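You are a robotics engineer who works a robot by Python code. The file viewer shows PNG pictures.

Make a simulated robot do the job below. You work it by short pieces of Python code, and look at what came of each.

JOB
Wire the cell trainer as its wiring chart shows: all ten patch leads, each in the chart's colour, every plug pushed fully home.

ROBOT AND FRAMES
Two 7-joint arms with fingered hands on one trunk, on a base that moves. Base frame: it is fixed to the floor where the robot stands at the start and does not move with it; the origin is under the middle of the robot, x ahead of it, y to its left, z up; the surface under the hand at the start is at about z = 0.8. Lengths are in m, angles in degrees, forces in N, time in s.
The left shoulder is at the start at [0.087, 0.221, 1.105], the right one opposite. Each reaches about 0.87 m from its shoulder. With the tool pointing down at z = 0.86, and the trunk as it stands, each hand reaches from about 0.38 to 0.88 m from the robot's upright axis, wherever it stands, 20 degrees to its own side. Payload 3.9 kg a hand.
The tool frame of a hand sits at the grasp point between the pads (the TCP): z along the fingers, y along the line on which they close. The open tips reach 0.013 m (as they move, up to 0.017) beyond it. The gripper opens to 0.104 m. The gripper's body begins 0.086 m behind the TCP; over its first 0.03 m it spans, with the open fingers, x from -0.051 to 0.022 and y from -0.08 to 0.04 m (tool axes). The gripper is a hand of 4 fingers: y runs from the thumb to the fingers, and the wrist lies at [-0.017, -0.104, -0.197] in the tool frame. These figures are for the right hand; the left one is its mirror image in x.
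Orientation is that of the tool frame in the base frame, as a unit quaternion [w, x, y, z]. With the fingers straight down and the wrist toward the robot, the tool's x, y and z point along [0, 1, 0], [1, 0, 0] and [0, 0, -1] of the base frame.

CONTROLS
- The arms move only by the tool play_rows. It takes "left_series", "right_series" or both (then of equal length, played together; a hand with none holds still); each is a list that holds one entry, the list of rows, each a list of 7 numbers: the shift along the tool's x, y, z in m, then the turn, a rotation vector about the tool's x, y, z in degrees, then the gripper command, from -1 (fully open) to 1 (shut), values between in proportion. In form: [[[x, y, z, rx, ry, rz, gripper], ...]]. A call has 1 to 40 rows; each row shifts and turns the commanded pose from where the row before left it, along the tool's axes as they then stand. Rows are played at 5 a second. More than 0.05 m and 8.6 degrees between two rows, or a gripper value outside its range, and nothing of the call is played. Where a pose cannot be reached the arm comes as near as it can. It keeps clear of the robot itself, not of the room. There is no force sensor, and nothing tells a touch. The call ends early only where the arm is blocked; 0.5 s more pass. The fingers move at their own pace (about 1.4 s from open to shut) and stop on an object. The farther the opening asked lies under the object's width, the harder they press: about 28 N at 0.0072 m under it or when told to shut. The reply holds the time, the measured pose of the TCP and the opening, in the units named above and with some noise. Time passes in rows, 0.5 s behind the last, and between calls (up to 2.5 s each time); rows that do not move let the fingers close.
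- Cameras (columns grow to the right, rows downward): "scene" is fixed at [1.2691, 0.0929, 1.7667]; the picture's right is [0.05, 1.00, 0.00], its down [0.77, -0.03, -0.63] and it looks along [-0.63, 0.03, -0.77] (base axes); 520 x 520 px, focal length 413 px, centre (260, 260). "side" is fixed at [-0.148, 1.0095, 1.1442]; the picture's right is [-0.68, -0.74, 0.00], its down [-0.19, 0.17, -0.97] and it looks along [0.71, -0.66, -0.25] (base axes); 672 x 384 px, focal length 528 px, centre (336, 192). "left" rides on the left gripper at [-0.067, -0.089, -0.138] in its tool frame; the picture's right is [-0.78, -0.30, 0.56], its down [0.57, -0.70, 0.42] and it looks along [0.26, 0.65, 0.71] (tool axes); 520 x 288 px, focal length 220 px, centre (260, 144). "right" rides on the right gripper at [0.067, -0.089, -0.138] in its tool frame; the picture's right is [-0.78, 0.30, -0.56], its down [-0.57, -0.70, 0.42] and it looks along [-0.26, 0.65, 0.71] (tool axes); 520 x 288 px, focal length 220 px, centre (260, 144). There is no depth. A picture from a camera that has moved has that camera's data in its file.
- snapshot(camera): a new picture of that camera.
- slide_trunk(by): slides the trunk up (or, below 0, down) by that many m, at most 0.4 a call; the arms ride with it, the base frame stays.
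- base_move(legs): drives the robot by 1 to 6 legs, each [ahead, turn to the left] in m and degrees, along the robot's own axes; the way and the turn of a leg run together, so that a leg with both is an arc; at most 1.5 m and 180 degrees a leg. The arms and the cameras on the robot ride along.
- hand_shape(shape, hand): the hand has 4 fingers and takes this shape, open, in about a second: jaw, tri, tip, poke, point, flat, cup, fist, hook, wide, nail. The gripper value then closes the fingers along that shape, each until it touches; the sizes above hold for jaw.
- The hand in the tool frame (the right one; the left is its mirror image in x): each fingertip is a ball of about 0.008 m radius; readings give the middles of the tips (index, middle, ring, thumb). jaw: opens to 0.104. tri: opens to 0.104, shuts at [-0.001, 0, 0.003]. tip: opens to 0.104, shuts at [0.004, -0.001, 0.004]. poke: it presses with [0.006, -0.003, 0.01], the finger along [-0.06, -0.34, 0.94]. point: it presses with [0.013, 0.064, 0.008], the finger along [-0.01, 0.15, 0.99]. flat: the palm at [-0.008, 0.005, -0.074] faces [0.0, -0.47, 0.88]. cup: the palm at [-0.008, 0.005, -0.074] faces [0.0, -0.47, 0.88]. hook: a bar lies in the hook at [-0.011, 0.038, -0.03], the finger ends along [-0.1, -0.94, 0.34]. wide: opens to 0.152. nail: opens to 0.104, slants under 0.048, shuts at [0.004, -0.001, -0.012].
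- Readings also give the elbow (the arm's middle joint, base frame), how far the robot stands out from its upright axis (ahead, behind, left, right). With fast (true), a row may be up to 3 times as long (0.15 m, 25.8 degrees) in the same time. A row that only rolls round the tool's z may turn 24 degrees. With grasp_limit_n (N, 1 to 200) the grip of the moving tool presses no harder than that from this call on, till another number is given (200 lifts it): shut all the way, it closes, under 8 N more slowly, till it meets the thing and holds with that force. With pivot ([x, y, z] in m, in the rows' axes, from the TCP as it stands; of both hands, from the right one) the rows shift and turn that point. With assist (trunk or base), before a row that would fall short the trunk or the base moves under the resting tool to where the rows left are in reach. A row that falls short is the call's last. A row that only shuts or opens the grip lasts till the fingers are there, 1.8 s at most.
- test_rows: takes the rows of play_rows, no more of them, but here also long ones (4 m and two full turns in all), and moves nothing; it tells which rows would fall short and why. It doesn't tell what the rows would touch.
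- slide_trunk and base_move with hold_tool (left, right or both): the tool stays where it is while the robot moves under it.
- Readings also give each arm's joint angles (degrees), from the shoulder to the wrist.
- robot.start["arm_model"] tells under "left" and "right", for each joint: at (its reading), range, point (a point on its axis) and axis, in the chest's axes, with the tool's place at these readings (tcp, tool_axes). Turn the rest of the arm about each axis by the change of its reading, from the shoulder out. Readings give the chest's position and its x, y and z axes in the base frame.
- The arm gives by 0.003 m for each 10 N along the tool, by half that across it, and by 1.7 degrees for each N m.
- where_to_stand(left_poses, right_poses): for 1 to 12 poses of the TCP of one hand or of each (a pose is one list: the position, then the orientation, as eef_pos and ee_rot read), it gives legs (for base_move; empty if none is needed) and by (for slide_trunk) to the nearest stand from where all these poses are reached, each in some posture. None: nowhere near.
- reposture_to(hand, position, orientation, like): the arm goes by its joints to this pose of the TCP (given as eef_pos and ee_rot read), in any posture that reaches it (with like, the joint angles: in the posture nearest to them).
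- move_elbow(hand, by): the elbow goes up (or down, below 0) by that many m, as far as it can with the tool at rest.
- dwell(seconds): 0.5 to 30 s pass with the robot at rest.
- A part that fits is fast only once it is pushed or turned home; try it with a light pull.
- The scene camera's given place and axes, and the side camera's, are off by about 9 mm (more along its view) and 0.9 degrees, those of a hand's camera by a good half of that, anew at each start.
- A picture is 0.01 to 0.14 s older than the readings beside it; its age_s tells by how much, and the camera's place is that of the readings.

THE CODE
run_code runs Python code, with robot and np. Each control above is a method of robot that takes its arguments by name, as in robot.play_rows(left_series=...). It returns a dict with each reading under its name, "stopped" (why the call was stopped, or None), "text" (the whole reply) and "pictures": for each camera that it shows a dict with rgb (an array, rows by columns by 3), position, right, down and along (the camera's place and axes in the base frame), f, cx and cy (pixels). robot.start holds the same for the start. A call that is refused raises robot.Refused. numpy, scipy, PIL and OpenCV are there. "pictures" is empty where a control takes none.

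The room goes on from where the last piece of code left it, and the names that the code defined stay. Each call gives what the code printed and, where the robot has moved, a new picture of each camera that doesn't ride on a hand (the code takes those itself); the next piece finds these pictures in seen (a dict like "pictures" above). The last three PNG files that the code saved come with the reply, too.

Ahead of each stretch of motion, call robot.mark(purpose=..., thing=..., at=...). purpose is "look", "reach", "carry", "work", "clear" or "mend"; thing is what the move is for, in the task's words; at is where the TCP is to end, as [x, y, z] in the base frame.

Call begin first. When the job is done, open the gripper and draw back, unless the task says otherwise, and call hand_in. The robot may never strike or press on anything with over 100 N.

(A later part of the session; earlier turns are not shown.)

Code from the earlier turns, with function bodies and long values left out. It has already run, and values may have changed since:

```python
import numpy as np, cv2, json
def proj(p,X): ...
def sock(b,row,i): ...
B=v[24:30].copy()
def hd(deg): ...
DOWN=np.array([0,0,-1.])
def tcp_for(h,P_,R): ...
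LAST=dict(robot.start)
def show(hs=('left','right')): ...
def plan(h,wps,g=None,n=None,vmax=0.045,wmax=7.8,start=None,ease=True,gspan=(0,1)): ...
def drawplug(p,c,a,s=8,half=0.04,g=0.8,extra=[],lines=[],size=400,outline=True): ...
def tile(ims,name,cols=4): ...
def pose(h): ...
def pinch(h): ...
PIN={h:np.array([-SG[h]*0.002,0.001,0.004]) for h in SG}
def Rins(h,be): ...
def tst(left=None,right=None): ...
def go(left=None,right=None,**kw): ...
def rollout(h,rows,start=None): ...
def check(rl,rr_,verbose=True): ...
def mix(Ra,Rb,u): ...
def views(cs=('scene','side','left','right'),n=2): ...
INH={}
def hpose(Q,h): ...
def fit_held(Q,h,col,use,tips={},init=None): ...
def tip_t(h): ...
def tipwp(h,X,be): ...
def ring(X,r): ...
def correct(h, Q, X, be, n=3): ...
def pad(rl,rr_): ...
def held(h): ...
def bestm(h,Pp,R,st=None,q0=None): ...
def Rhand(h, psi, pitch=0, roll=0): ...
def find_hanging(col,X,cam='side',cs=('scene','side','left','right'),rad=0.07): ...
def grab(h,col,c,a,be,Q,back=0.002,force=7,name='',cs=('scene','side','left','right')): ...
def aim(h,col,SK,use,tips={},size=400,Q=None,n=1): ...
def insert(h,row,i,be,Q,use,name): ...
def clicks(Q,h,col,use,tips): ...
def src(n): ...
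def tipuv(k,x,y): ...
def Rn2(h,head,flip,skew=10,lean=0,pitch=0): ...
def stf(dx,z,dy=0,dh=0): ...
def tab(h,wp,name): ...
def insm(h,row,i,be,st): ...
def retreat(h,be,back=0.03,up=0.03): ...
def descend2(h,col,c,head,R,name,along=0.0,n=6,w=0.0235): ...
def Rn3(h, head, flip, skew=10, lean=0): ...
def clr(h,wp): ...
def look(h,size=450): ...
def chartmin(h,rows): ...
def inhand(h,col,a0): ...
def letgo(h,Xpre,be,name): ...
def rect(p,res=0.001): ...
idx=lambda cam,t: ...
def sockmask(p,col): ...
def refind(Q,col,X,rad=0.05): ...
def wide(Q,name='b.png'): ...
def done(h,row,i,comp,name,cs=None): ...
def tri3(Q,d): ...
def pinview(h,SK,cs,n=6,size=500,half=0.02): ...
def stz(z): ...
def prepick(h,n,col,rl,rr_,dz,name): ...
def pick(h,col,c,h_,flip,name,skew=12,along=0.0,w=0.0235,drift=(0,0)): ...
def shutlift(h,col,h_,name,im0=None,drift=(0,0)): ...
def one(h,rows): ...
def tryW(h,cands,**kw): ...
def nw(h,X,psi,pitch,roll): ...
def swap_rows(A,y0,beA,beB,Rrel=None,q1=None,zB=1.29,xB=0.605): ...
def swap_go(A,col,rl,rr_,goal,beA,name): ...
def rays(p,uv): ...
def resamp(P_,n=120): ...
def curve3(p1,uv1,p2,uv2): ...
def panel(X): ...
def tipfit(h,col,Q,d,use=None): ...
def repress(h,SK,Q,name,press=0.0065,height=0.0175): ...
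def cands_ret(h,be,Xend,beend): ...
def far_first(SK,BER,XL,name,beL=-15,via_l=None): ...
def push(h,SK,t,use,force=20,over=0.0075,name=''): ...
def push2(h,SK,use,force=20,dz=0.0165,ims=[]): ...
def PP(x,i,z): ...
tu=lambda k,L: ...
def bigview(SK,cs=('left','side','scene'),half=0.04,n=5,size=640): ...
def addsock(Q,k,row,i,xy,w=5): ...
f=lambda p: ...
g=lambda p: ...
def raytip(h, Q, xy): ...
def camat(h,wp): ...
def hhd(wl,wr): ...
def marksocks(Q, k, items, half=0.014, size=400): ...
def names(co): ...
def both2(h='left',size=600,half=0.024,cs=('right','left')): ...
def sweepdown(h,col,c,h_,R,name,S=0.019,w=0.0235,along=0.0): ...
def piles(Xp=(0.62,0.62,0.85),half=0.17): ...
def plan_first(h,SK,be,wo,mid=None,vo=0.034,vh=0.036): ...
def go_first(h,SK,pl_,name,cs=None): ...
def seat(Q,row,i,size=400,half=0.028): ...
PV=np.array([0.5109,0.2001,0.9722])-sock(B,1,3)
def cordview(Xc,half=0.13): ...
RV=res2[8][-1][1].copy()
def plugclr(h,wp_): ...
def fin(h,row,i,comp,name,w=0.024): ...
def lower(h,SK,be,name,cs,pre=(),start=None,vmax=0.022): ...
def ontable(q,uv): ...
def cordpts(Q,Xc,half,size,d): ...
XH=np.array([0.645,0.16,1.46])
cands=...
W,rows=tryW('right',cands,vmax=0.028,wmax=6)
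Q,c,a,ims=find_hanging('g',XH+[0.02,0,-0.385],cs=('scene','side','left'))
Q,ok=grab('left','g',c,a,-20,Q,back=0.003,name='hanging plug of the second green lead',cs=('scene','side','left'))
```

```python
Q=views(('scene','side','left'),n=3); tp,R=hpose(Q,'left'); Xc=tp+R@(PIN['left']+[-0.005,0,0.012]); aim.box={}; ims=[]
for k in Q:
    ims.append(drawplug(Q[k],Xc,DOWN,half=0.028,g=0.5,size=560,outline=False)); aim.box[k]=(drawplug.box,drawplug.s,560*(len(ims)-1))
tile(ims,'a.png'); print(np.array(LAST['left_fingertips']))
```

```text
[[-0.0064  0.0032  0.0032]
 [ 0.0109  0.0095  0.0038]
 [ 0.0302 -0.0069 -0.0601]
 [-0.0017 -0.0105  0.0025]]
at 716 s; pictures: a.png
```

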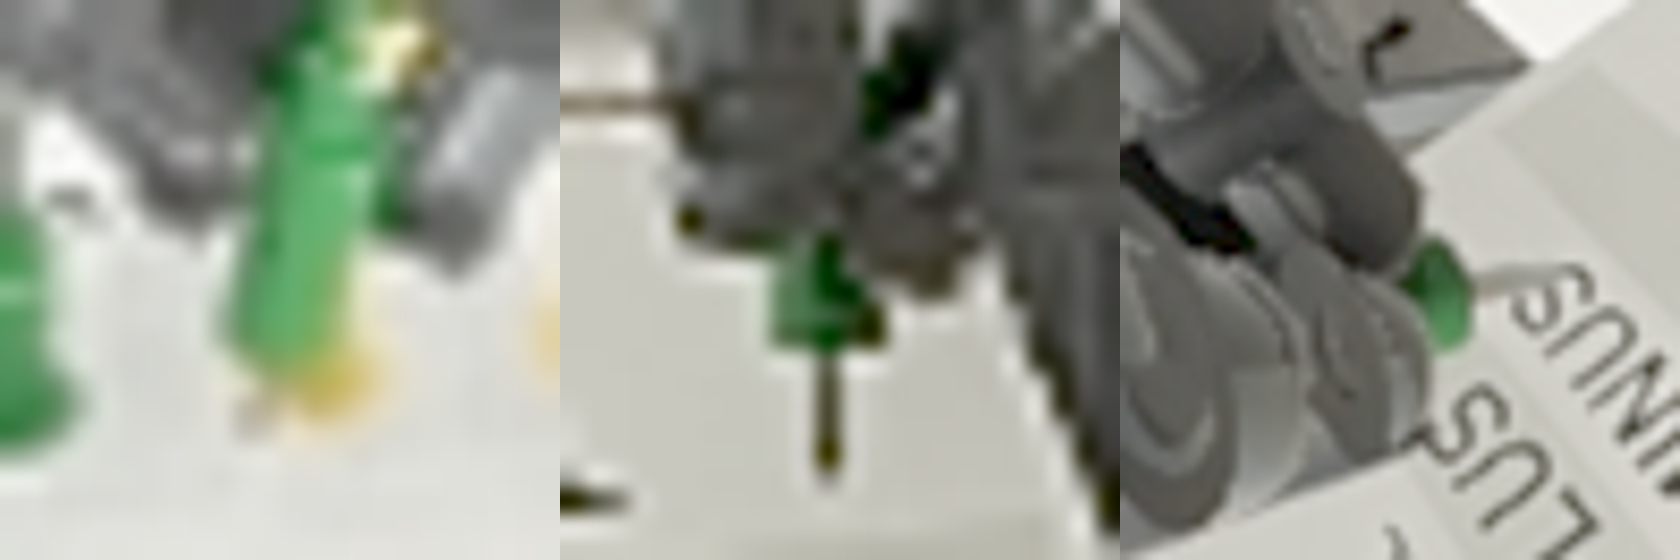

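```python
c,a=fit_held(Q,'left','g',['scene','side','left'],tips={'left':tipuv('left',1578,272),'side':tipuv('side',828,482),'scene':tipuv('scene',245,430)},init=(np.array([0.001,0,0.007]),np.array([-0.42,0.1,0.9])/np.linalg.norm([-0.42,0.1,0.9])))
tile([drawplug(Q[k],c,a,half=0.03,g=0.5,size=450) for k in Q],'a.png')
```

```text
left c [ 0.7 -0.4  9.3] alpha 56.3 ay 3.5 grip above base 19.0 tip [-14.7   1.3  32.3] a_w [ 0.177 -0.108 -0.978]
at 716 s; pictures: a.png
```

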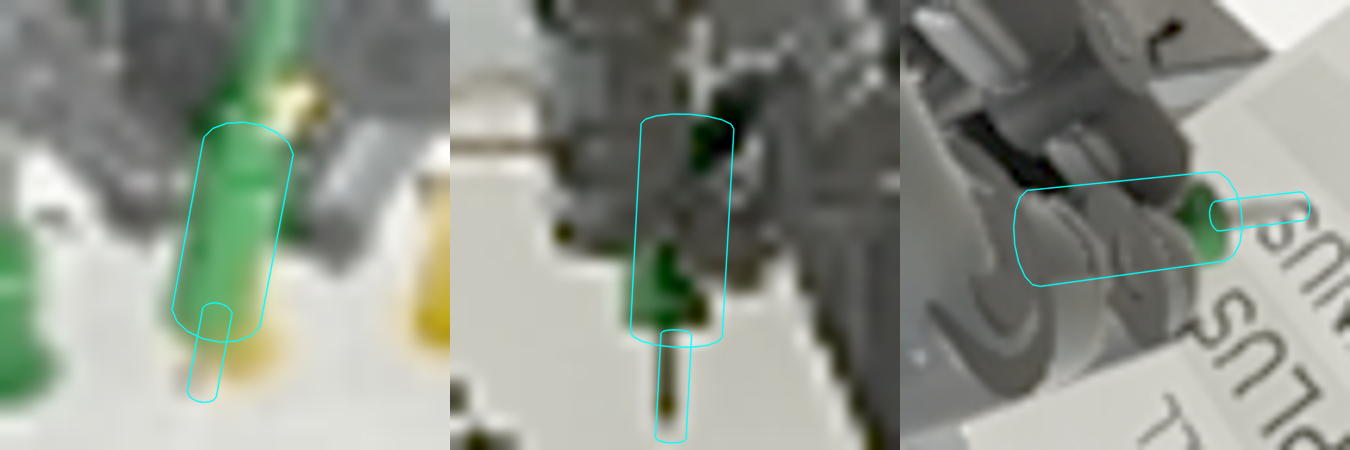

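```python
c_,a_=INH['left']; INH['left']=(c_-a_*0.0015,a_)
rl,rr_,goal,ok2=swap_rows('right',0.16,30,-20,xB=0.615,zB=1.30); print(ok2)
if ok2: Q,c,a=swap_go('right','g',rl,rr_,goal,30,'second green lead'); show(); print(np.array(LAST['left_fingertips']))
```

```text
right goal q [ 36.  65. -80.  99. -18.  16.   6.] via [[0.67, 0.17, 1.32], [0.68, 0.16, 1.21], [0.69, 0.14, 1.11]] clear [0.28 0.17 0.1 ]
rows 19 hand-hand min 0.075 env min 0.086 tcp dist 0.180..0.364 end 0.284
ok
True
right w 0.0063 tips apart 0.0243
t 720.7 stand [0.1472 0.1702 5.5778 1.4408]
left pinch [0.6147 0.1625 1.3002] a [-0.001  0.001 -1.   ] n [ 0.938 -0.346 -0.001] w 0.0 q [  32.   31.  -23.  120. -112.   71.  104.]
right pinch [0.6677 0.127  1.0223] a [-0.     0.005 -1.   ] n [0.866 0.5   0.003] w 0.0063 q [ 37.  65. -81. 100. -16.  16.   4.]
rows 7 hand-hand min 0.147 env min 0.086 tcp dist 0.286..0.307 end 0.307
settled after 6
score 2.8 [0.6323 0.1245 1.004 ] [ 0.0176 -0.0363 -0.9992]
t 725.0 stand [0.1471 0.1704 5.5778 1.4408]
left pinch [0.6146 0.1626 1.3001] a [-0.001  0.001 -1.   ] n [ 0.938 -0.345 -0.001] w 0.001 q [  32.   31.  -23.  120. -112.   71.  104.]
right pinch [0.5626 0.0792 1.0118] a [-0.002 -0.005 -1.   ] n [ 0.862  0.508 -0.004] w 0.0977 q [ 13.  76. -70. 115. -18.  13.  -7.]
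[[-0.0064  0.0032  0.0032]
 [ 0.0119  0.0099  0.0048]
 [ 0.0299 -0.0051 -0.0641]
 [-0.0014 -0.0101  0.0028]]
at 732 s; pictures: scene, side, a.png
```

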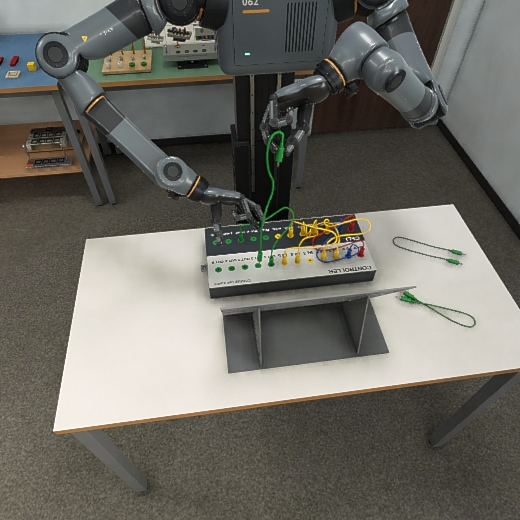

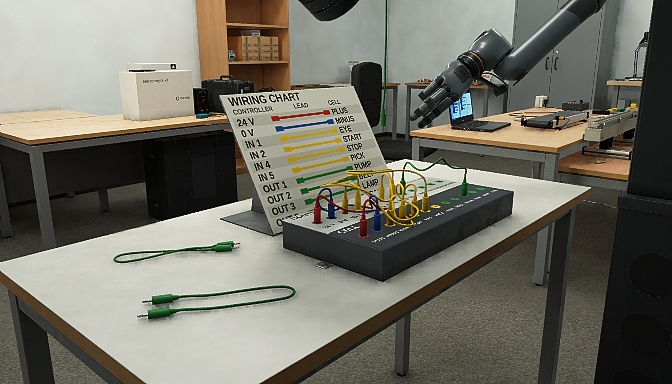

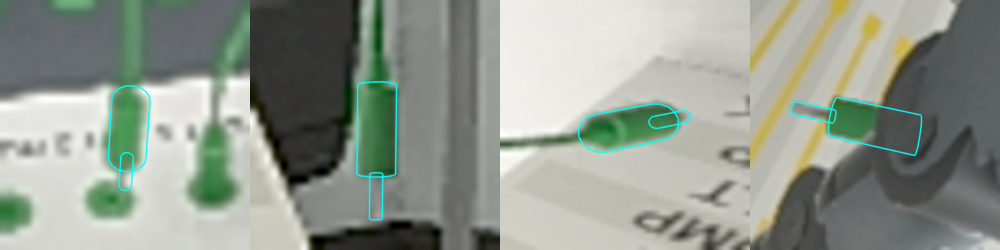

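```python
Q,ok=grab('right','g',c,a,30,Q,back=0.003,name='second plug of the second green lead'); print(ok); show()
SK=sock(B,0,8); BER=38
for be in (30,38,45):
    w_=tipwp('right',SK+[0,0,-0.014],be); print(be,plugclr('right',w_),bestm('right',*w_))
wo=[(np.array([0.57,0.25,1.19]),Rins('left',-20)),(np.array([0.49,0.29,1.06]),Rins('left',-15))]
pl_=plan_first('right',SK,BER,wo,mid=[[0.585,0.12,0.955]],vo=0.036); print(pl_[3])
q=camat('left',wo[-1]); d=SK-q['position']; print(proj(q,SK).round(),np.degrees(np.arctan2(d[1],d[0])).round(),np.linalg.norm(d).round(2))
```

```text
w 0.037 err tool [-0.3  0.9  0.6] n 0.7 a [ 0.018 -0.037 -0.999]
0.0029 [[0.0075, 0.0076, 0.004], [-0.0108, 0.0089, 0.0053], [-0.0002, -0.0135, 0.0031]]
right c [-0.6 -0.5  7.6] alpha 51.3 ay 1.7 grip above base 16.8 tip [16.7  0.3 29.2] a_w [ 0.149  0.075 -0.986]
True
t 736.8 stand [0.1471 0.1704 5.5778 1.4408]
left pinch [0.6146 0.1626 1.3001] a [-0.001  0.001 -1.   ] n [ 0.938 -0.345 -0.001] w 0.001 q [  32.   31.  -23.  120. -112.   71.  104.]
right pinch [0.634  0.1235 1.0073] a [ 0.024 -0.031 -0.999] n [0.867 0.497 0.006] w 0.0029 q [ 32.  66. -80. 104. -18.  10.   1.]
30 [(0.006, 1, (0, 7)), (0.027, 1, (0, 6)), (0.043, 4, (1, 9))] ([21, 54, -84, 93, -18, 9, -6], 51)
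38 [(0.011, 1, (0, 7)), (0.033, 1, (0, 6)), (0.039, 2, (1, 9))] ([26, 54, -88, 89, -23, 16, -3], 55)
45 [(0.015, 1, (0, 7)), (0.033, 2, (1, 9)), (0.038, 1, (0, 6))] ([31, 54, -92, 86, -24, 23, -3], 55)
rows 13 hand-hand min 0.098 env min 0.018 tcp dist 0.226..0.287 end 0.245
[0.29 0.27 0.26 0.25 0.25 0.24 0.23 0.23 0.23 0.23 0.23 0.24 0.25] ok
True
[337. 127.] -59.0 0.42
at 737 s; pictures: scene, side, a.png
```

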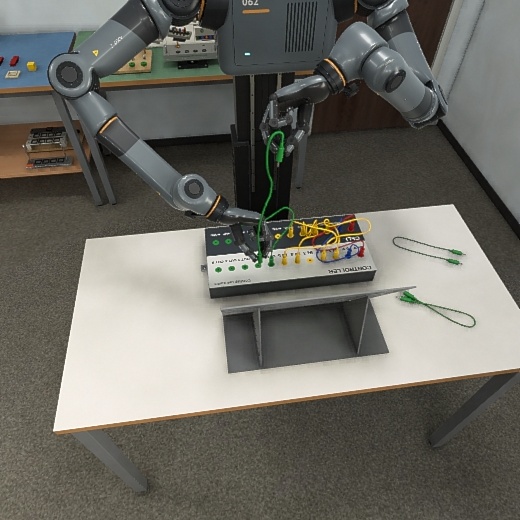

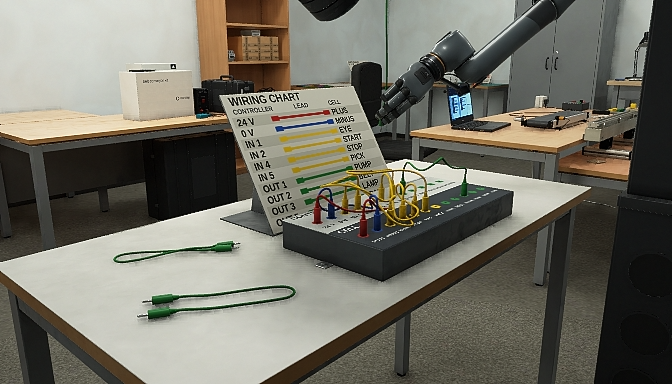

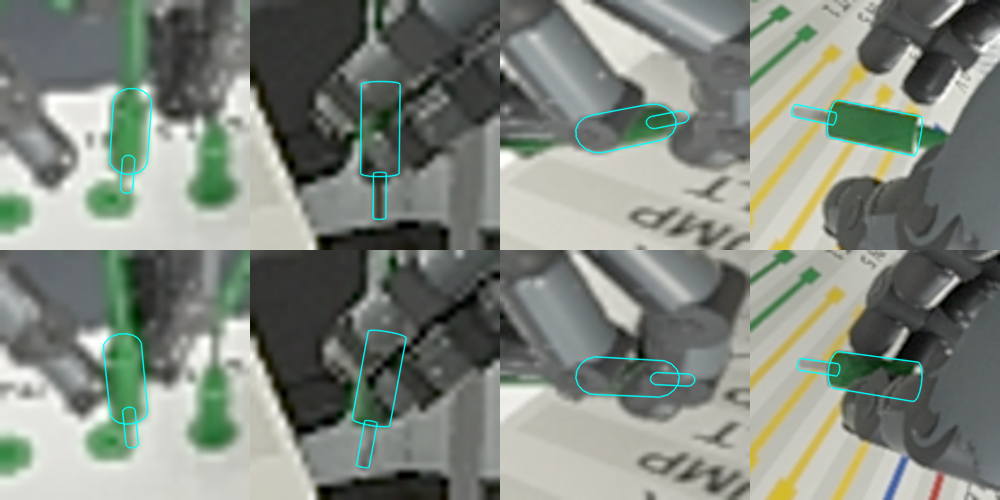

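```python
Q=go_first('right',SK,pl_,'green plug to OUT 2',cs=('right','left','side','scene'))
```

```text
t 739.7 stand [0.1468 0.1719 5.5778 1.4412]
left pinch [0.4895 0.2892 1.0615] a [-0.001 -0.005 -1.   ] n [ 0.966 -0.258  0.001] w 0.0 q [ -27.   42.  -19.  123. -100.   43.   52.]
right pinch [0.5382 0.1278 0.892 ] a [-0.112 -0.123 -0.986] n [ 0.778  0.607 -0.163] w 0.0012 q [ 28.  57. -90.  93. -22.  14.  -2.]
at 740 s; pictures: scene, side, a.png
```

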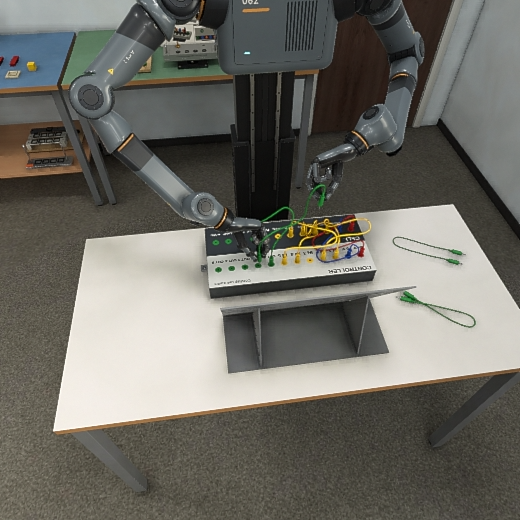

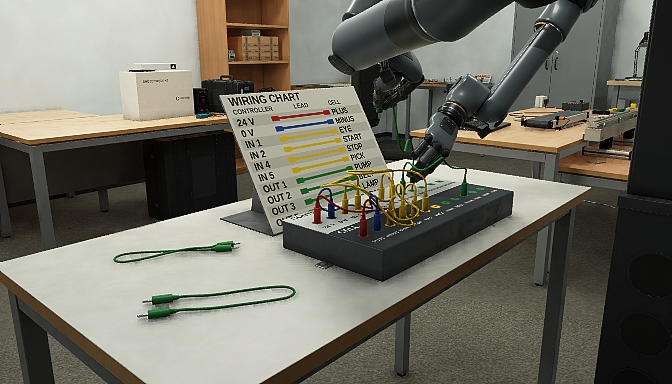

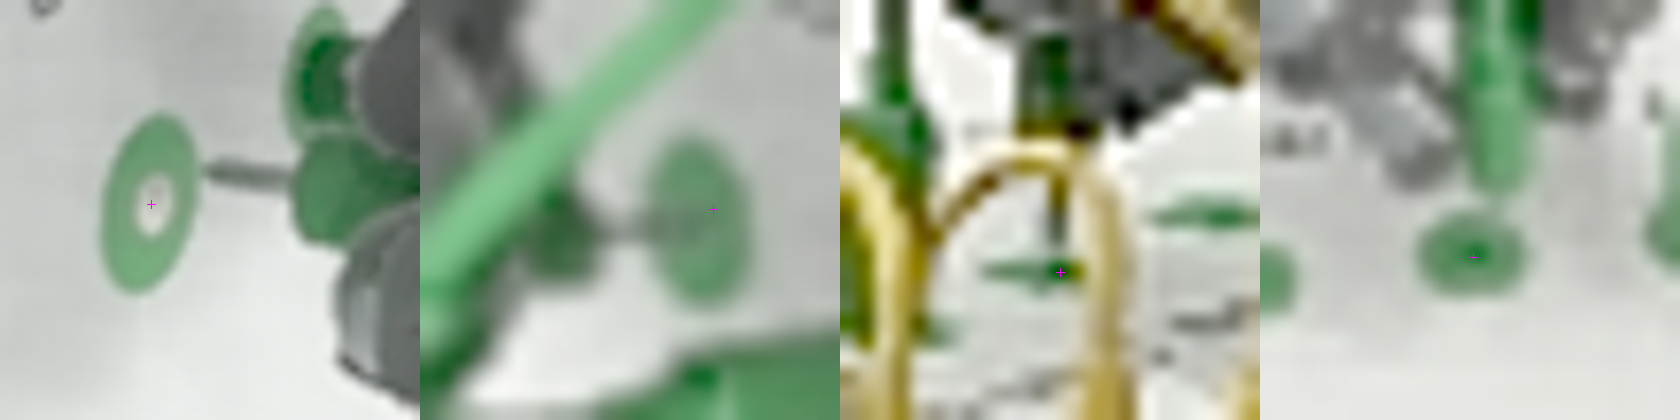

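```python
addsock(Q,'right',0,8,(152,204)); addsock(Q,'left',0,8,(701,222),w=15)
c,a,t=tipfit('right','g',Q,{'right':(206,173),'left':(665,228),'side':(1057,241)},['right','left','scene'])
```

```text
reg right 9 [-1.8 -0.7 -0.9] [ 0.01  0.17 -0.03] rms 0.05
reg left 16 [-1.5  0.8 -0.3] [ 0.04  0.01 -0.04] rms 0.03
right c [-1.7 -0.5  7.6] alpha 50.6 ay 0.5 grip above base 16.2 tip [15.9 -0.3 29.1] a_w [-0.002 -0.024 -1.   ]
tip - socket [-2.8  2.9  5.2] by tips alone [-2.7  2.9  5.3] [ 0.32  0.49  0.82 -0.67  0.44 -0.06]
at 740 s; pictures: b.png
```

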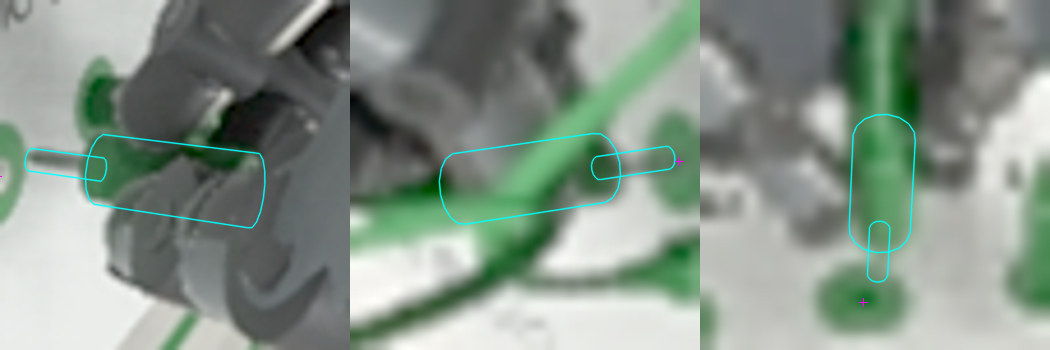

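```python
def recentre(h,Q,be,name,cs,z=0.003):
    rows=correct(h,Q,SK+[0,0,z],be,n=2); robot.mark(purpose='carry',thing=name,at=rollout(h,rows)[-1][0].tolist())
    r=go(**{h:rows}); Q=pinview(h,SK,cs,n=3,size=500,half=0.02)
    tp,R=hpose(Q,h); t=tp+R@tip_t(h); print(((t-SK)*1000).round(1)); return Q,t
Q,t=recentre('right',Q,BER,'green plug to OUT 2',('right','left','side'))
```

```text
[-0.1 -1.8  3.1]
at 741 s; pictures: scene, side, a.png
```

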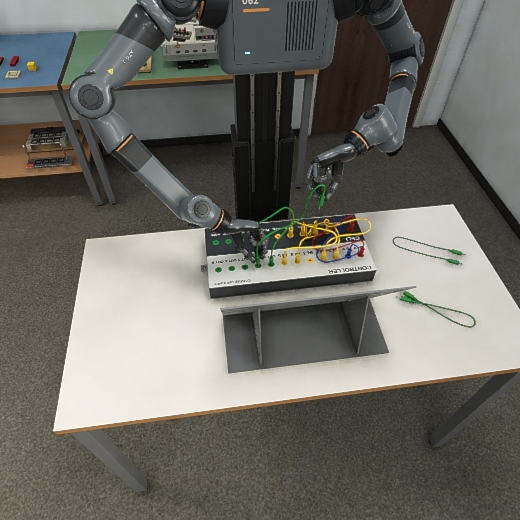

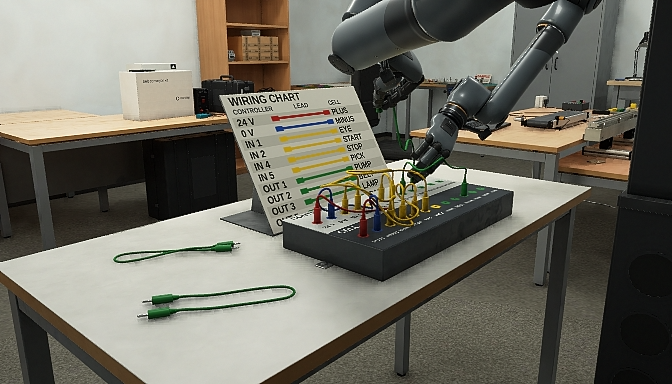

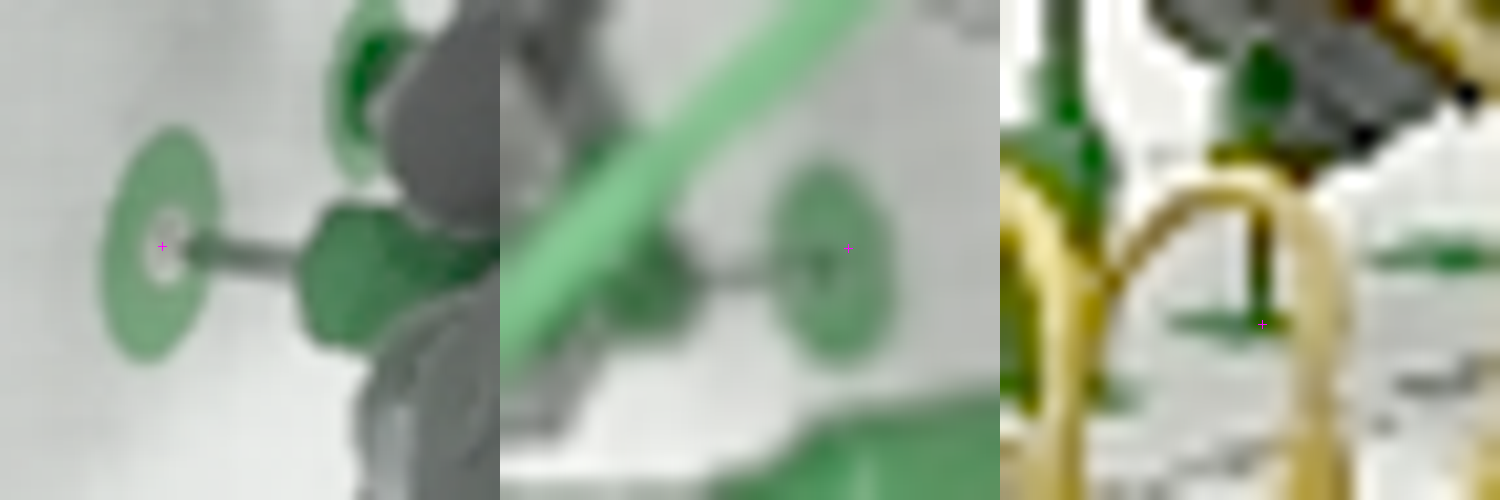

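```python
addsock(Q,'right',0,8,(163,245)); addsock(Q,'left',0,8,(833,264),w=15)
c,a,t=tipfit('right','g',Q,{'right':(188,249),'left':(808,268),'side':(1262,308)},['right','left'])
if np.linalg.norm((t-SK)[:2])<0.002:
    t[:2]=SK[:2]+(t-SK)[:2]*0.6
    Q,comp=push('right',SK,t,['right','left'],name='green plug into OUT 2'); print(comp)
    tp,R=hpose(Q,'right'); print((tp+R@tip_t('right')-SK)*1000)
```

```text
reg right 9 [-0.3  0.5 -1.2] [-0.02 -0.01  0.01] rms 0.06
reg left 16 [-1.5  0.7 -0.4] [ 0.04  0.02 -0.04] rms 0.02
right c [-0.9 -0.7  8.1] alpha 53.5 ay 3.7 grip above base 17.2 tip [15.6  1.1 30.4] a_w [ 0.004  0.069 -0.998]
tip - socket [ 0.  -0.1  2.3] by tips alone [0.  0.1 2.2] [-0.02  0.02  0.15 -0.01  0.05 -0.2 ]
finger shift 0.0018
tip by hand pose [ 0.  -0.3 -4.6]
[[0.007, 0.0055, 0.0036], [-0.0115, 0.0086, 0.0053], [-0.0015, -0.0111, 0.0026]]
moved [ -2.7   0.3 -13.1] of 0.0165
0.003389612046440102
[ -0.3536   0.4925 -15.3308]
at 744 s; pictures: scene, side, b.png, a.png
```

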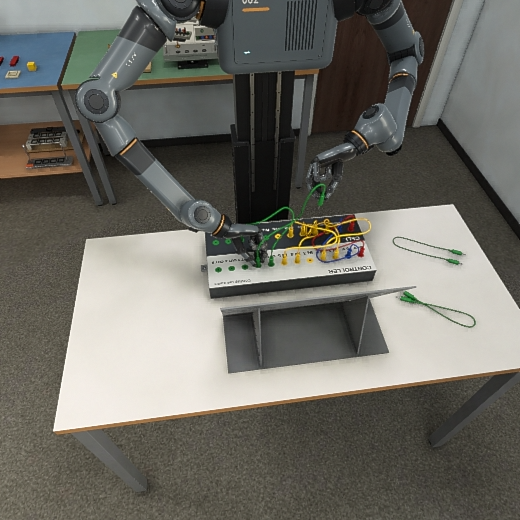

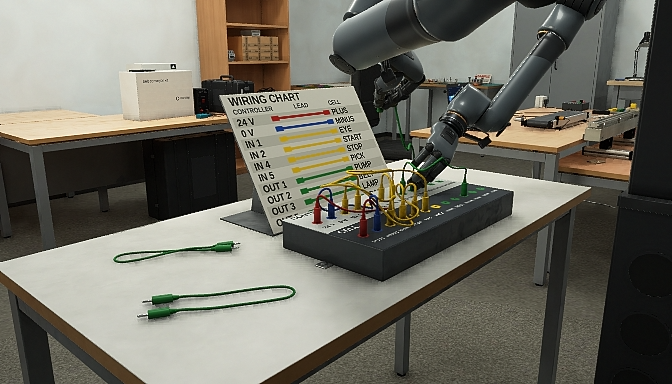

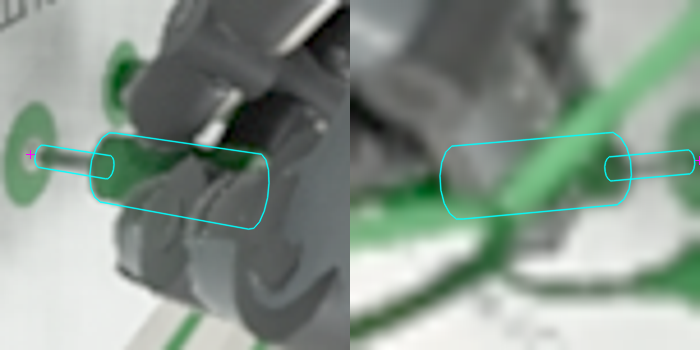

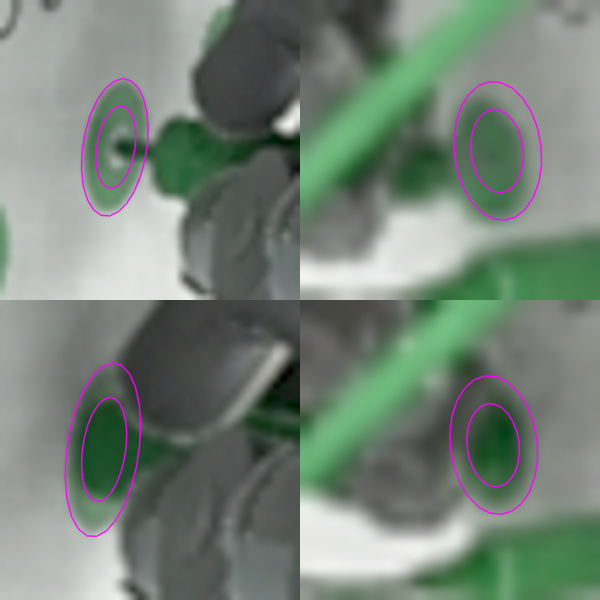

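```python
Q=fin('right',0,8,0.005,'green plug in OUT 2')
```

```text
rose [ 2.8 -1.1  0.1] 0.0262
t 745.7 stand [0.1473 0.1704 5.5778 1.4424]
left pinch [0.488  0.2882 1.06  ] a [ 0.    -0.004 -1.   ] n [ 0.966 -0.259  0.001] w 0.0 q [ -27.   43.  -19.  123. -100.   43.   52.]
right pinch [0.5409 0.1202 0.8711] a [-0.111 -0.105 -0.988] n [ 0.78   0.607 -0.152] w 0.0262 q [ 25.  54. -87.  88. -20.  18.  -6.]
at 746 s; pictures: scene, side, a.png
```

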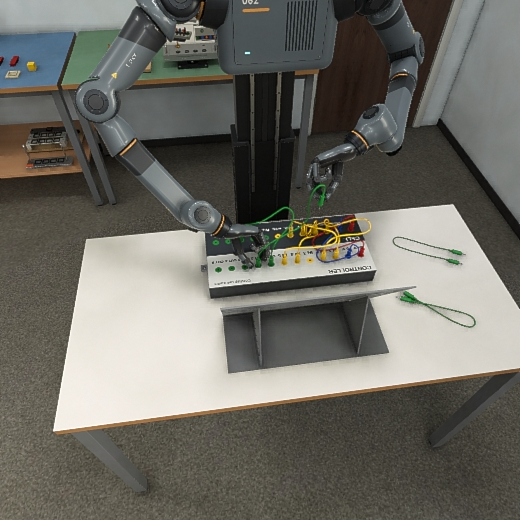

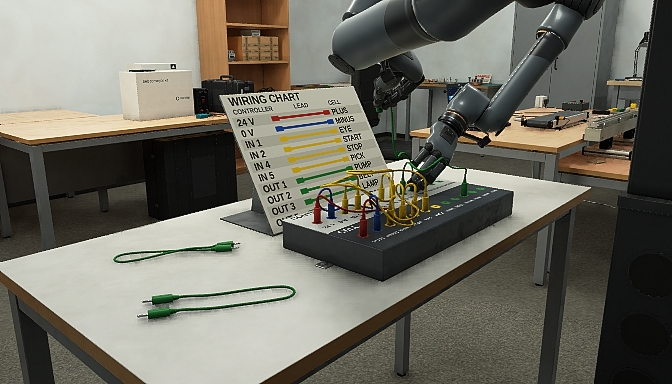

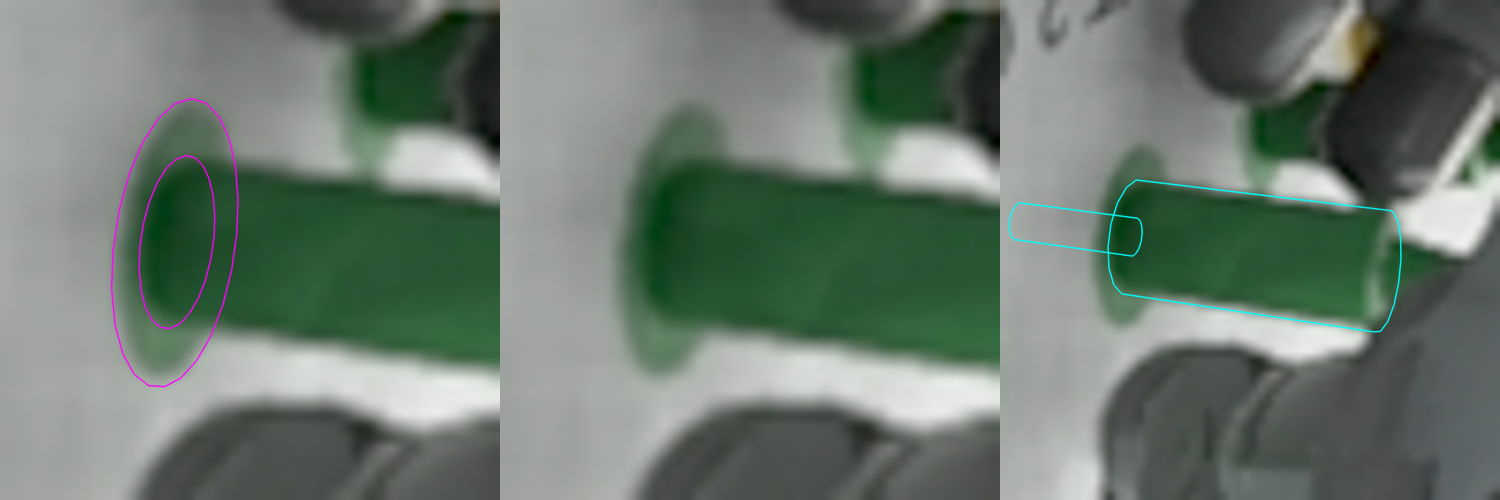

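```python
SK=sock(B,1,7); BEL=12
P_=pinch('right'); R=pose('right')[1]; n_=hd(BER); XV=SK+PV+[0,-0.005,0]
Wr=[(P_-n_*0.012+[0,0,0.015],R),(P_-n_*0.03+[0.005,-0.012,0.05],mix(R,RV,0.15)),(XV,RV)]
Wl=[tipwp('left',[0.485,0.25,1.01],-5),tipwp('left',PP(42,6.4,120),BEL)]
rr_=plan('right',Wr,vmax=0.025,wmax=7); rl=[[0,0,0,0,0,0,1.0]]*4+plan('left',Wl,n=max(len(rr_)-3,8)); rl,rr_=pad(rl,rr_)
hh,env,dd=check(rl,rr_); s_=tst(rl,rr_); print(s_,XV,hhd(tipwp('left',PP(30,7,60),BEL),Wr[-1]),plugclr('left',tipwp('left',SK+[0,0,-0.014],BEL)))
if hh>0.022 and s_=='ok':
    robot.mark(purpose='carry',thing='green plug to BELT',at=tcp_for('left',*Wl[-1]).tolist())
    r=go(rl,rr_); show(); Q=cordview([0.48,0.17,0.93])
```

```text
rows 13 hand-hand min 0.019 env min 0.008 tcp dist 0.149..0.256 end 0.149
ok [0.5249 0.0433 0.9722] 0.01098704893309177 [(0.002, 1, (1, 9)), (0.029, 3, (1, 5)), (0.063, 3, (1, 4))]
at 746 s; pictures: scene, side
```

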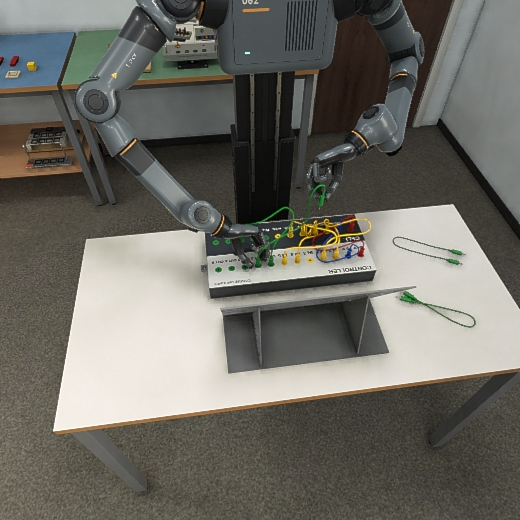

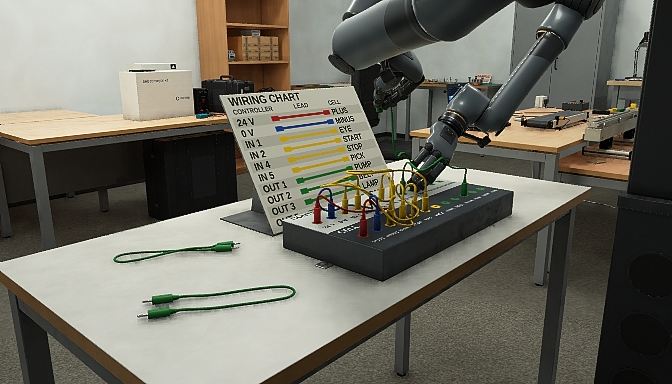

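```python
BEL=2; XV=SK+PV+[-0.008,-0.035,0]
Wr[-1]=(XV,RV); Wl=[tipwp('left',[0.485,0.25,1.01],-8),tipwp('left',PP(42,6.4,120),BEL)]
rr_=plan('right',Wr,vmax=0.025,wmax=7); rl=[[0,0,0,0,0,0,1.0]]*4+plan('left',Wl,n=max(len(rr_)-3,8)); rl,rr_=pad(rl,rr_)
hh,env,dd=check(rl,rr_); s_=tst(rl,rr_); print(s_,XV,hhd(tipwp('left',PP(30,7,60),BEL),Wr[-1]),plugclr('left',tipwp('left',SK+[0,0,-0.014],BEL)))
if hh>0.022 and s_=='ok':
    robot.mark(purpose='carry',thing='green plug to BELT',at=tcp_for('left',*Wl[-1]).tolist())
    r=go(rl,rr_); show(); Q=cordview([0.48,0.17,0.93])
```

```text
rows 13 hand-hand min 0.053 env min 0.008 tcp dist 0.175..0.256 end 0.175
ok [0.5169 0.0133 0.9722] 0.0398437509249271 [(0.008, 1, (1, 9)), (0.023, 3, (1, 5)), (0.057, 3, (1, 4))]
t 748.7 stand [0.1472 0.1702 5.5778 1.4429]
left pinch [0.4711 0.1773 1.0068] a [-0.249  0.058 -0.967] n [ 0.968  0.04  -0.247] w 0.0 q [ -22.   21.  -34.  123. -154.   52.  100.]
right pinch [0.5171 0.0159 0.9718] a [-0.145  0.62  -0.771] n [ 0.983  0.001 -0.184] w 0.0245 q [-24.  60. -44. 106.  15.  35. -19.]
at 749 s; pictures: scene, side, a.png, b.png
```

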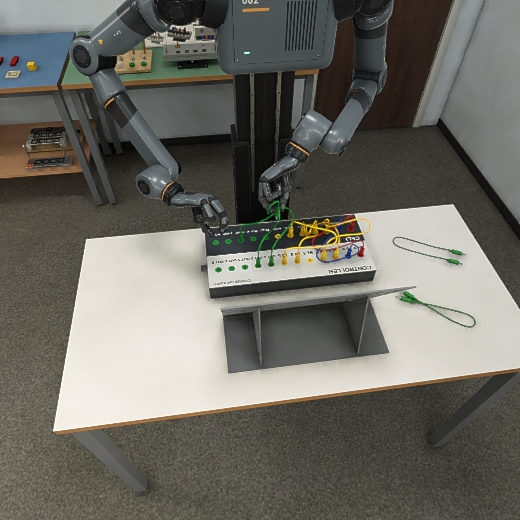

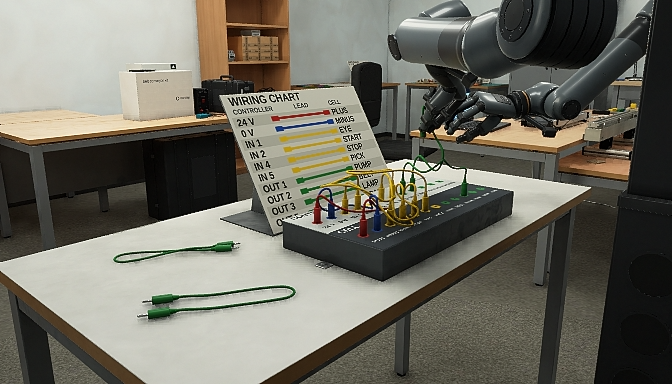

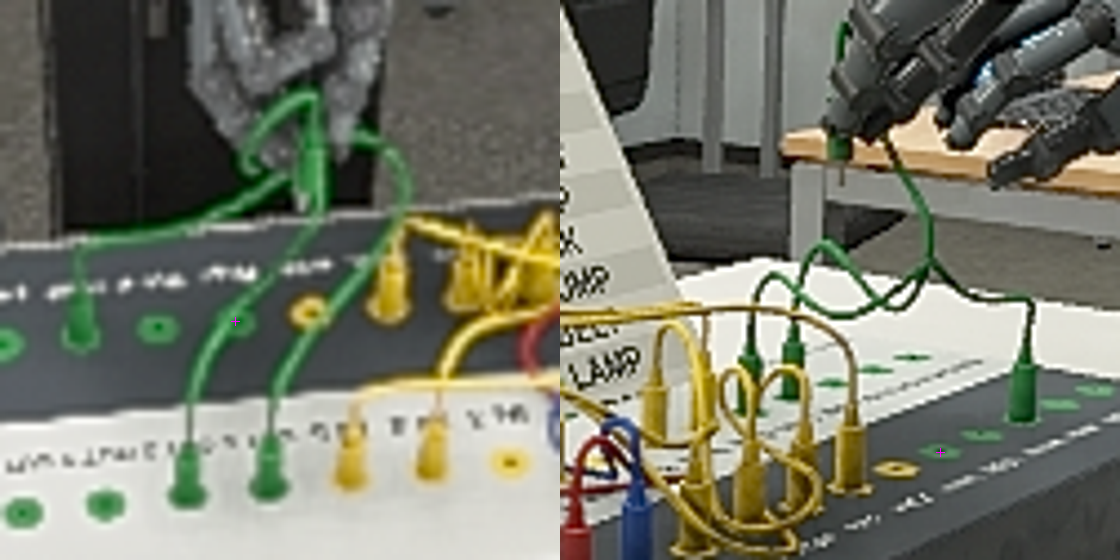

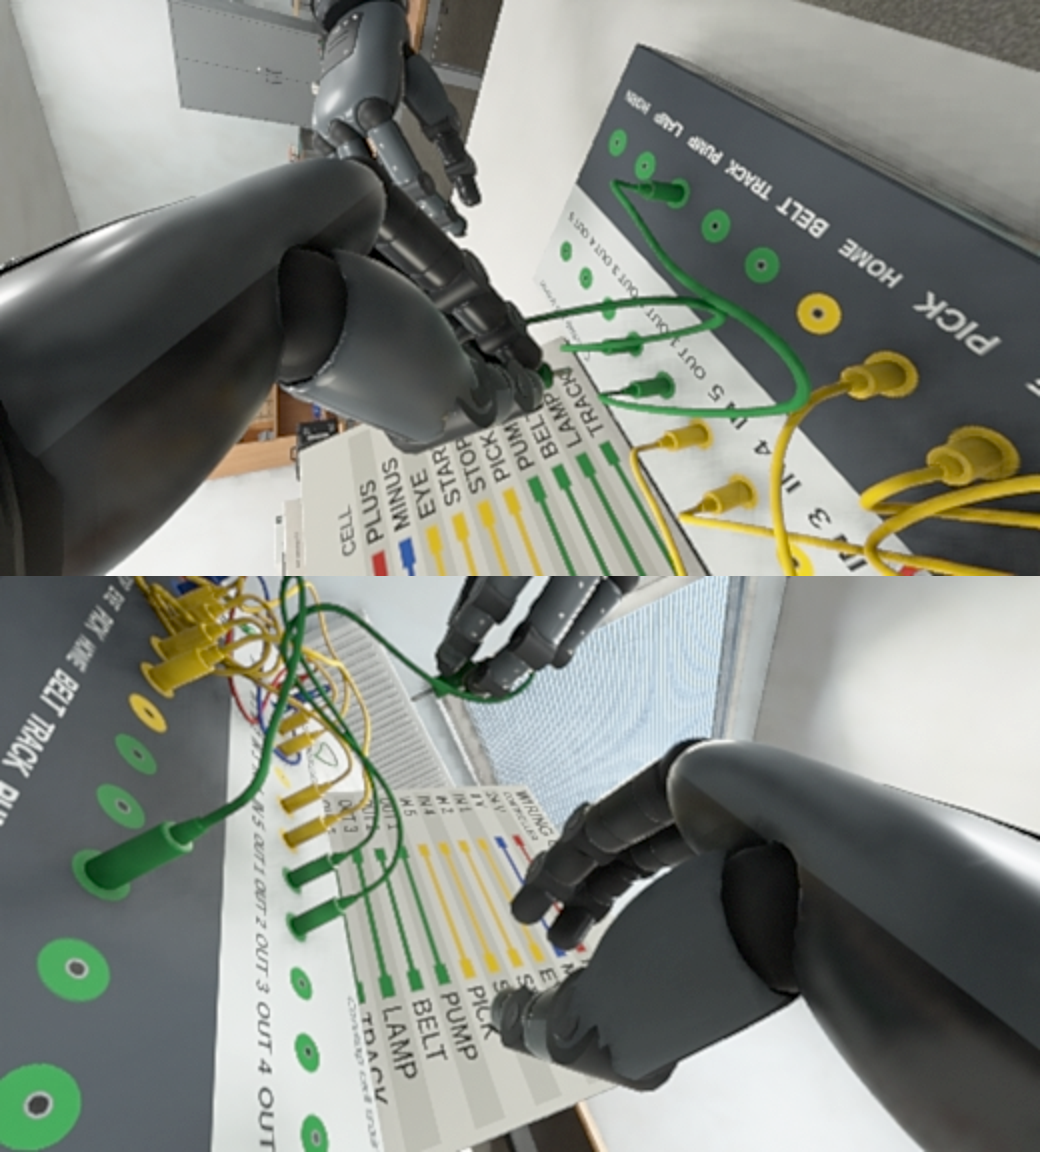

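```python
def c3(Q,d,scale=2.0,n=22):
    ks=list(d); U={k:(np.array(v,float)-[0,576*(k=='right')])/scale for k,v in d.items()}
    C3=curve3(Q[ks[0]],U[ks[0]],Q[ks[1]],U[ks[1]])
    for X_ in C3[::max(1,len(C3)//n)]: print(panel(X_[:3])[0],round(X_[3]*1000,1))
    return C3
CN=c3(Q,{'left':[(530,320),(570,311),(620,302),(665,298),(705,306),(722,319),(700,331),(660,338),(610,346),(575,349),(563,348),(580,348),(602,347)],
 'right':[(440,686),(405,660),(370,627),(335,606),(310,611),(302,640),(318,685),(360,750),(392,800),(402,835),(388,872),(365,893),(345,905)]})
tp,R=hpose(Q,'left'); print('tip',panel(tp+R@tip_t('left')),'fingers',panel(tp+np.array(LAST['left_fingertips'])@R.T))
c,a=INH['left']; tile([drawplug(Q[k],tp+R@c,R@a,half=0.04,g=0.55,size=450) for k in ('left','right','side','scene')],'a.png')
```

```text
[ 31.7   7.  135. ] 0.1
[ 24.6   6.8 130.1] 0.2
[ 17.6   6.7 125.7] 0.4
[ 10.4   6.6 122.3] 0.3
[  3.8   6.4 119.1] 0.8
[ -1.7   6.3 115.4] 0.5
[ -6.5   6.2 111.4] 0.8
[ -9.5   6.1 105.8] 0.7
[-9.9  6.  97.7] 0.3
[-9.1  5.9 89.8] 2.6
[-7.2  5.8 89.5] 2.1
[ 3.2  6.  82.7] 0.4
[12.3  6.1 79.8] 0.4
[21.9  6.3 79. ] 0.3
[31.7  6.5 79.4] 0.5
[41.8  6.7 80.6] 0.6
[52.5  6.9 82.3] 0.0
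[62.7  7.1 83.3] 0.8
[73.5  7.4 84.2] 0.3
[83.8  7.6 82.1] 0.3
[92.9  7.8 74. ] 0.7
[100.5   8.   62.4] 0.3
[104.9   8.   48.7] 1.0
[106.1   8.   33. ] 0.0
tip [[ 41.8   6.4 120.2]] fingers [[ 32.    6.4 147.4]
 [ 47.9   6.7 155.7]
 [ 26.9   6.3 221.5]
 [ 38.5   6.1 151.9]]
at 749 s; pictures: a.png
```

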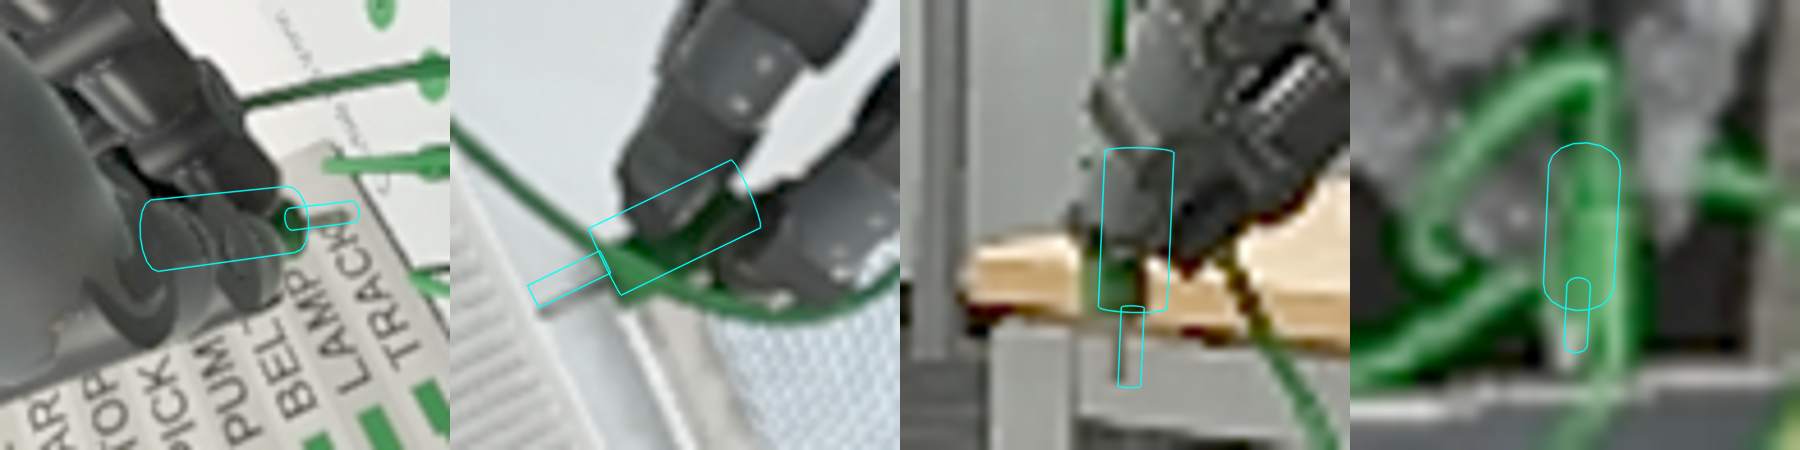

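```python
aim.box={}; cw,aw=tp+R@c,R@a
for n_,k in enumerate(('left','right','side','scene')):
    drawplug(Q[k],cw,aw,half=0.04,size=450); aim.box[k]=(drawplug.box,drawplug.s,450*n_)
c,a=fit_held(Q,'left','g',['left','side'],tips={'left':tipuv('left',353,214),'right':tipuv('right',541,315),'side':tipuv('side',1122,386)},init=INH['left'])
tile([drawplug(Q[k],c,a,half=0.04,g=0.55,size=450) for k in ('left','right','side','scene')],'b.png')
W=[tipwp('left',PP(*p_),BEL) for p_ in ((31,6.95,97),(24,7.05,62),(17,7.0,32))]
rl=plan('left',W,vmax=0.018); print(check(rl,[])[:2],tst(rl,None))
```

```text
left c [ 2.1 -0.9  9.5] alpha 58.6 ay 6.3 grip above base 18.6 tip [-12.2   2.2  33.1] a_w [ 0.04  -0.043 -0.998]
rows 8 hand-hand min 0.028 env min 0.047 tcp dist 0.150..0.167 end 0.162
(np.float64(0.02844388656862957), np.float64(0.0466215741103483)) ok
at 749 s; pictures: scene, side, b.png
```

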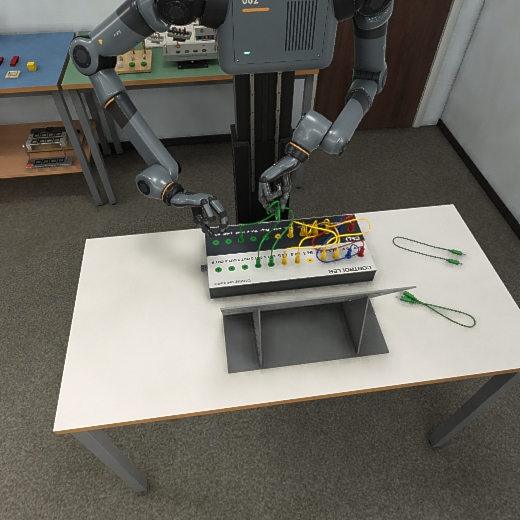

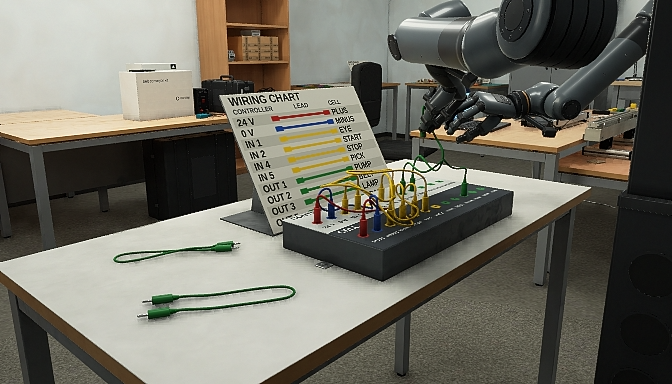

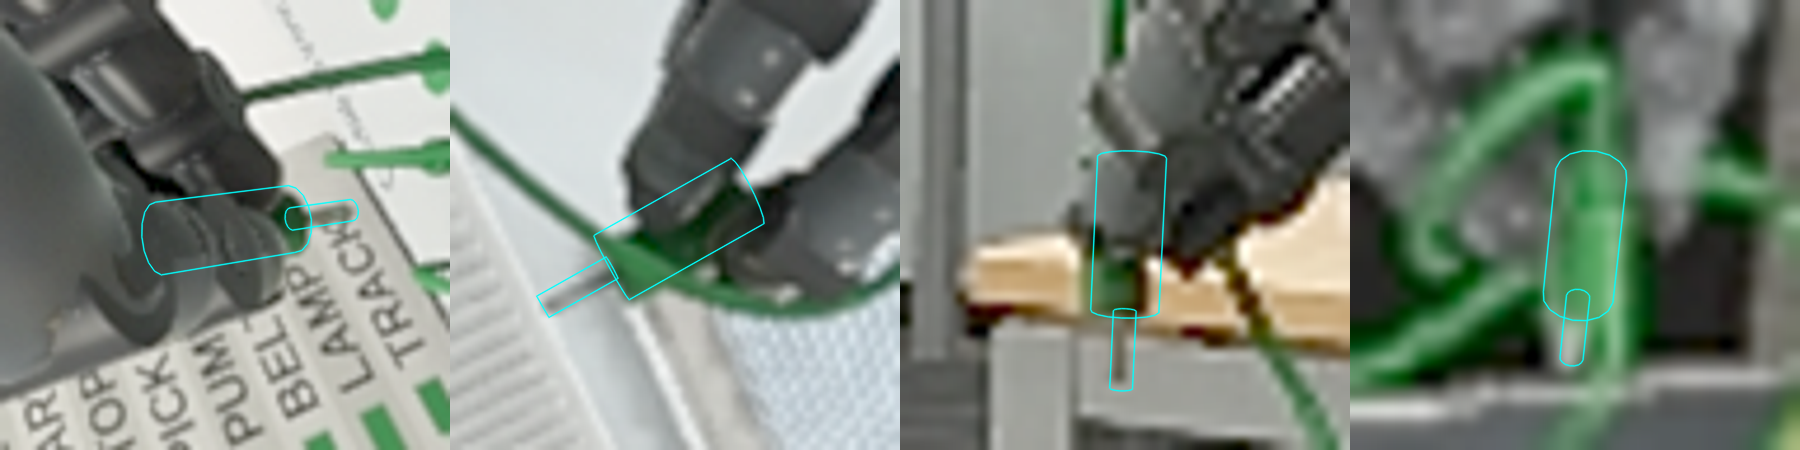

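```python
robot.mark(purpose='carry',thing='green plug to BELT',at=tcp_for('left',*W[-1]).tolist())
r=go(rl,None); show(); Q=cordview([0.46,0.15,0.90],half=0.1); print(np.array(LAST['left_fingertips']))
```

```text
t 750.8 stand [0.1474 0.1703 5.5778 1.442 ]
left pinch [0.4489 0.1512 0.9208] a [-0.283  0.104 -0.954] n [ 0.959  0.029 -0.281] w 0.0 q [ -21.   18.  -40.  108. -158.   42.   98.]
right pinch [0.5172 0.016  0.9716] a [-0.145  0.619 -0.772] n [ 0.983  0.002 -0.184] w 0.0245 q [-24.  60. -44. 106.  15.  35. -19.]
[[-0.0068  0.0017  0.003 ]
 [ 0.0119  0.0099  0.0048]
 [ 0.03   -0.0058 -0.0595]
 [ 0.     -0.0108  0.0031]]
at 751 s; pictures: scene, side, a.png, b.png
```

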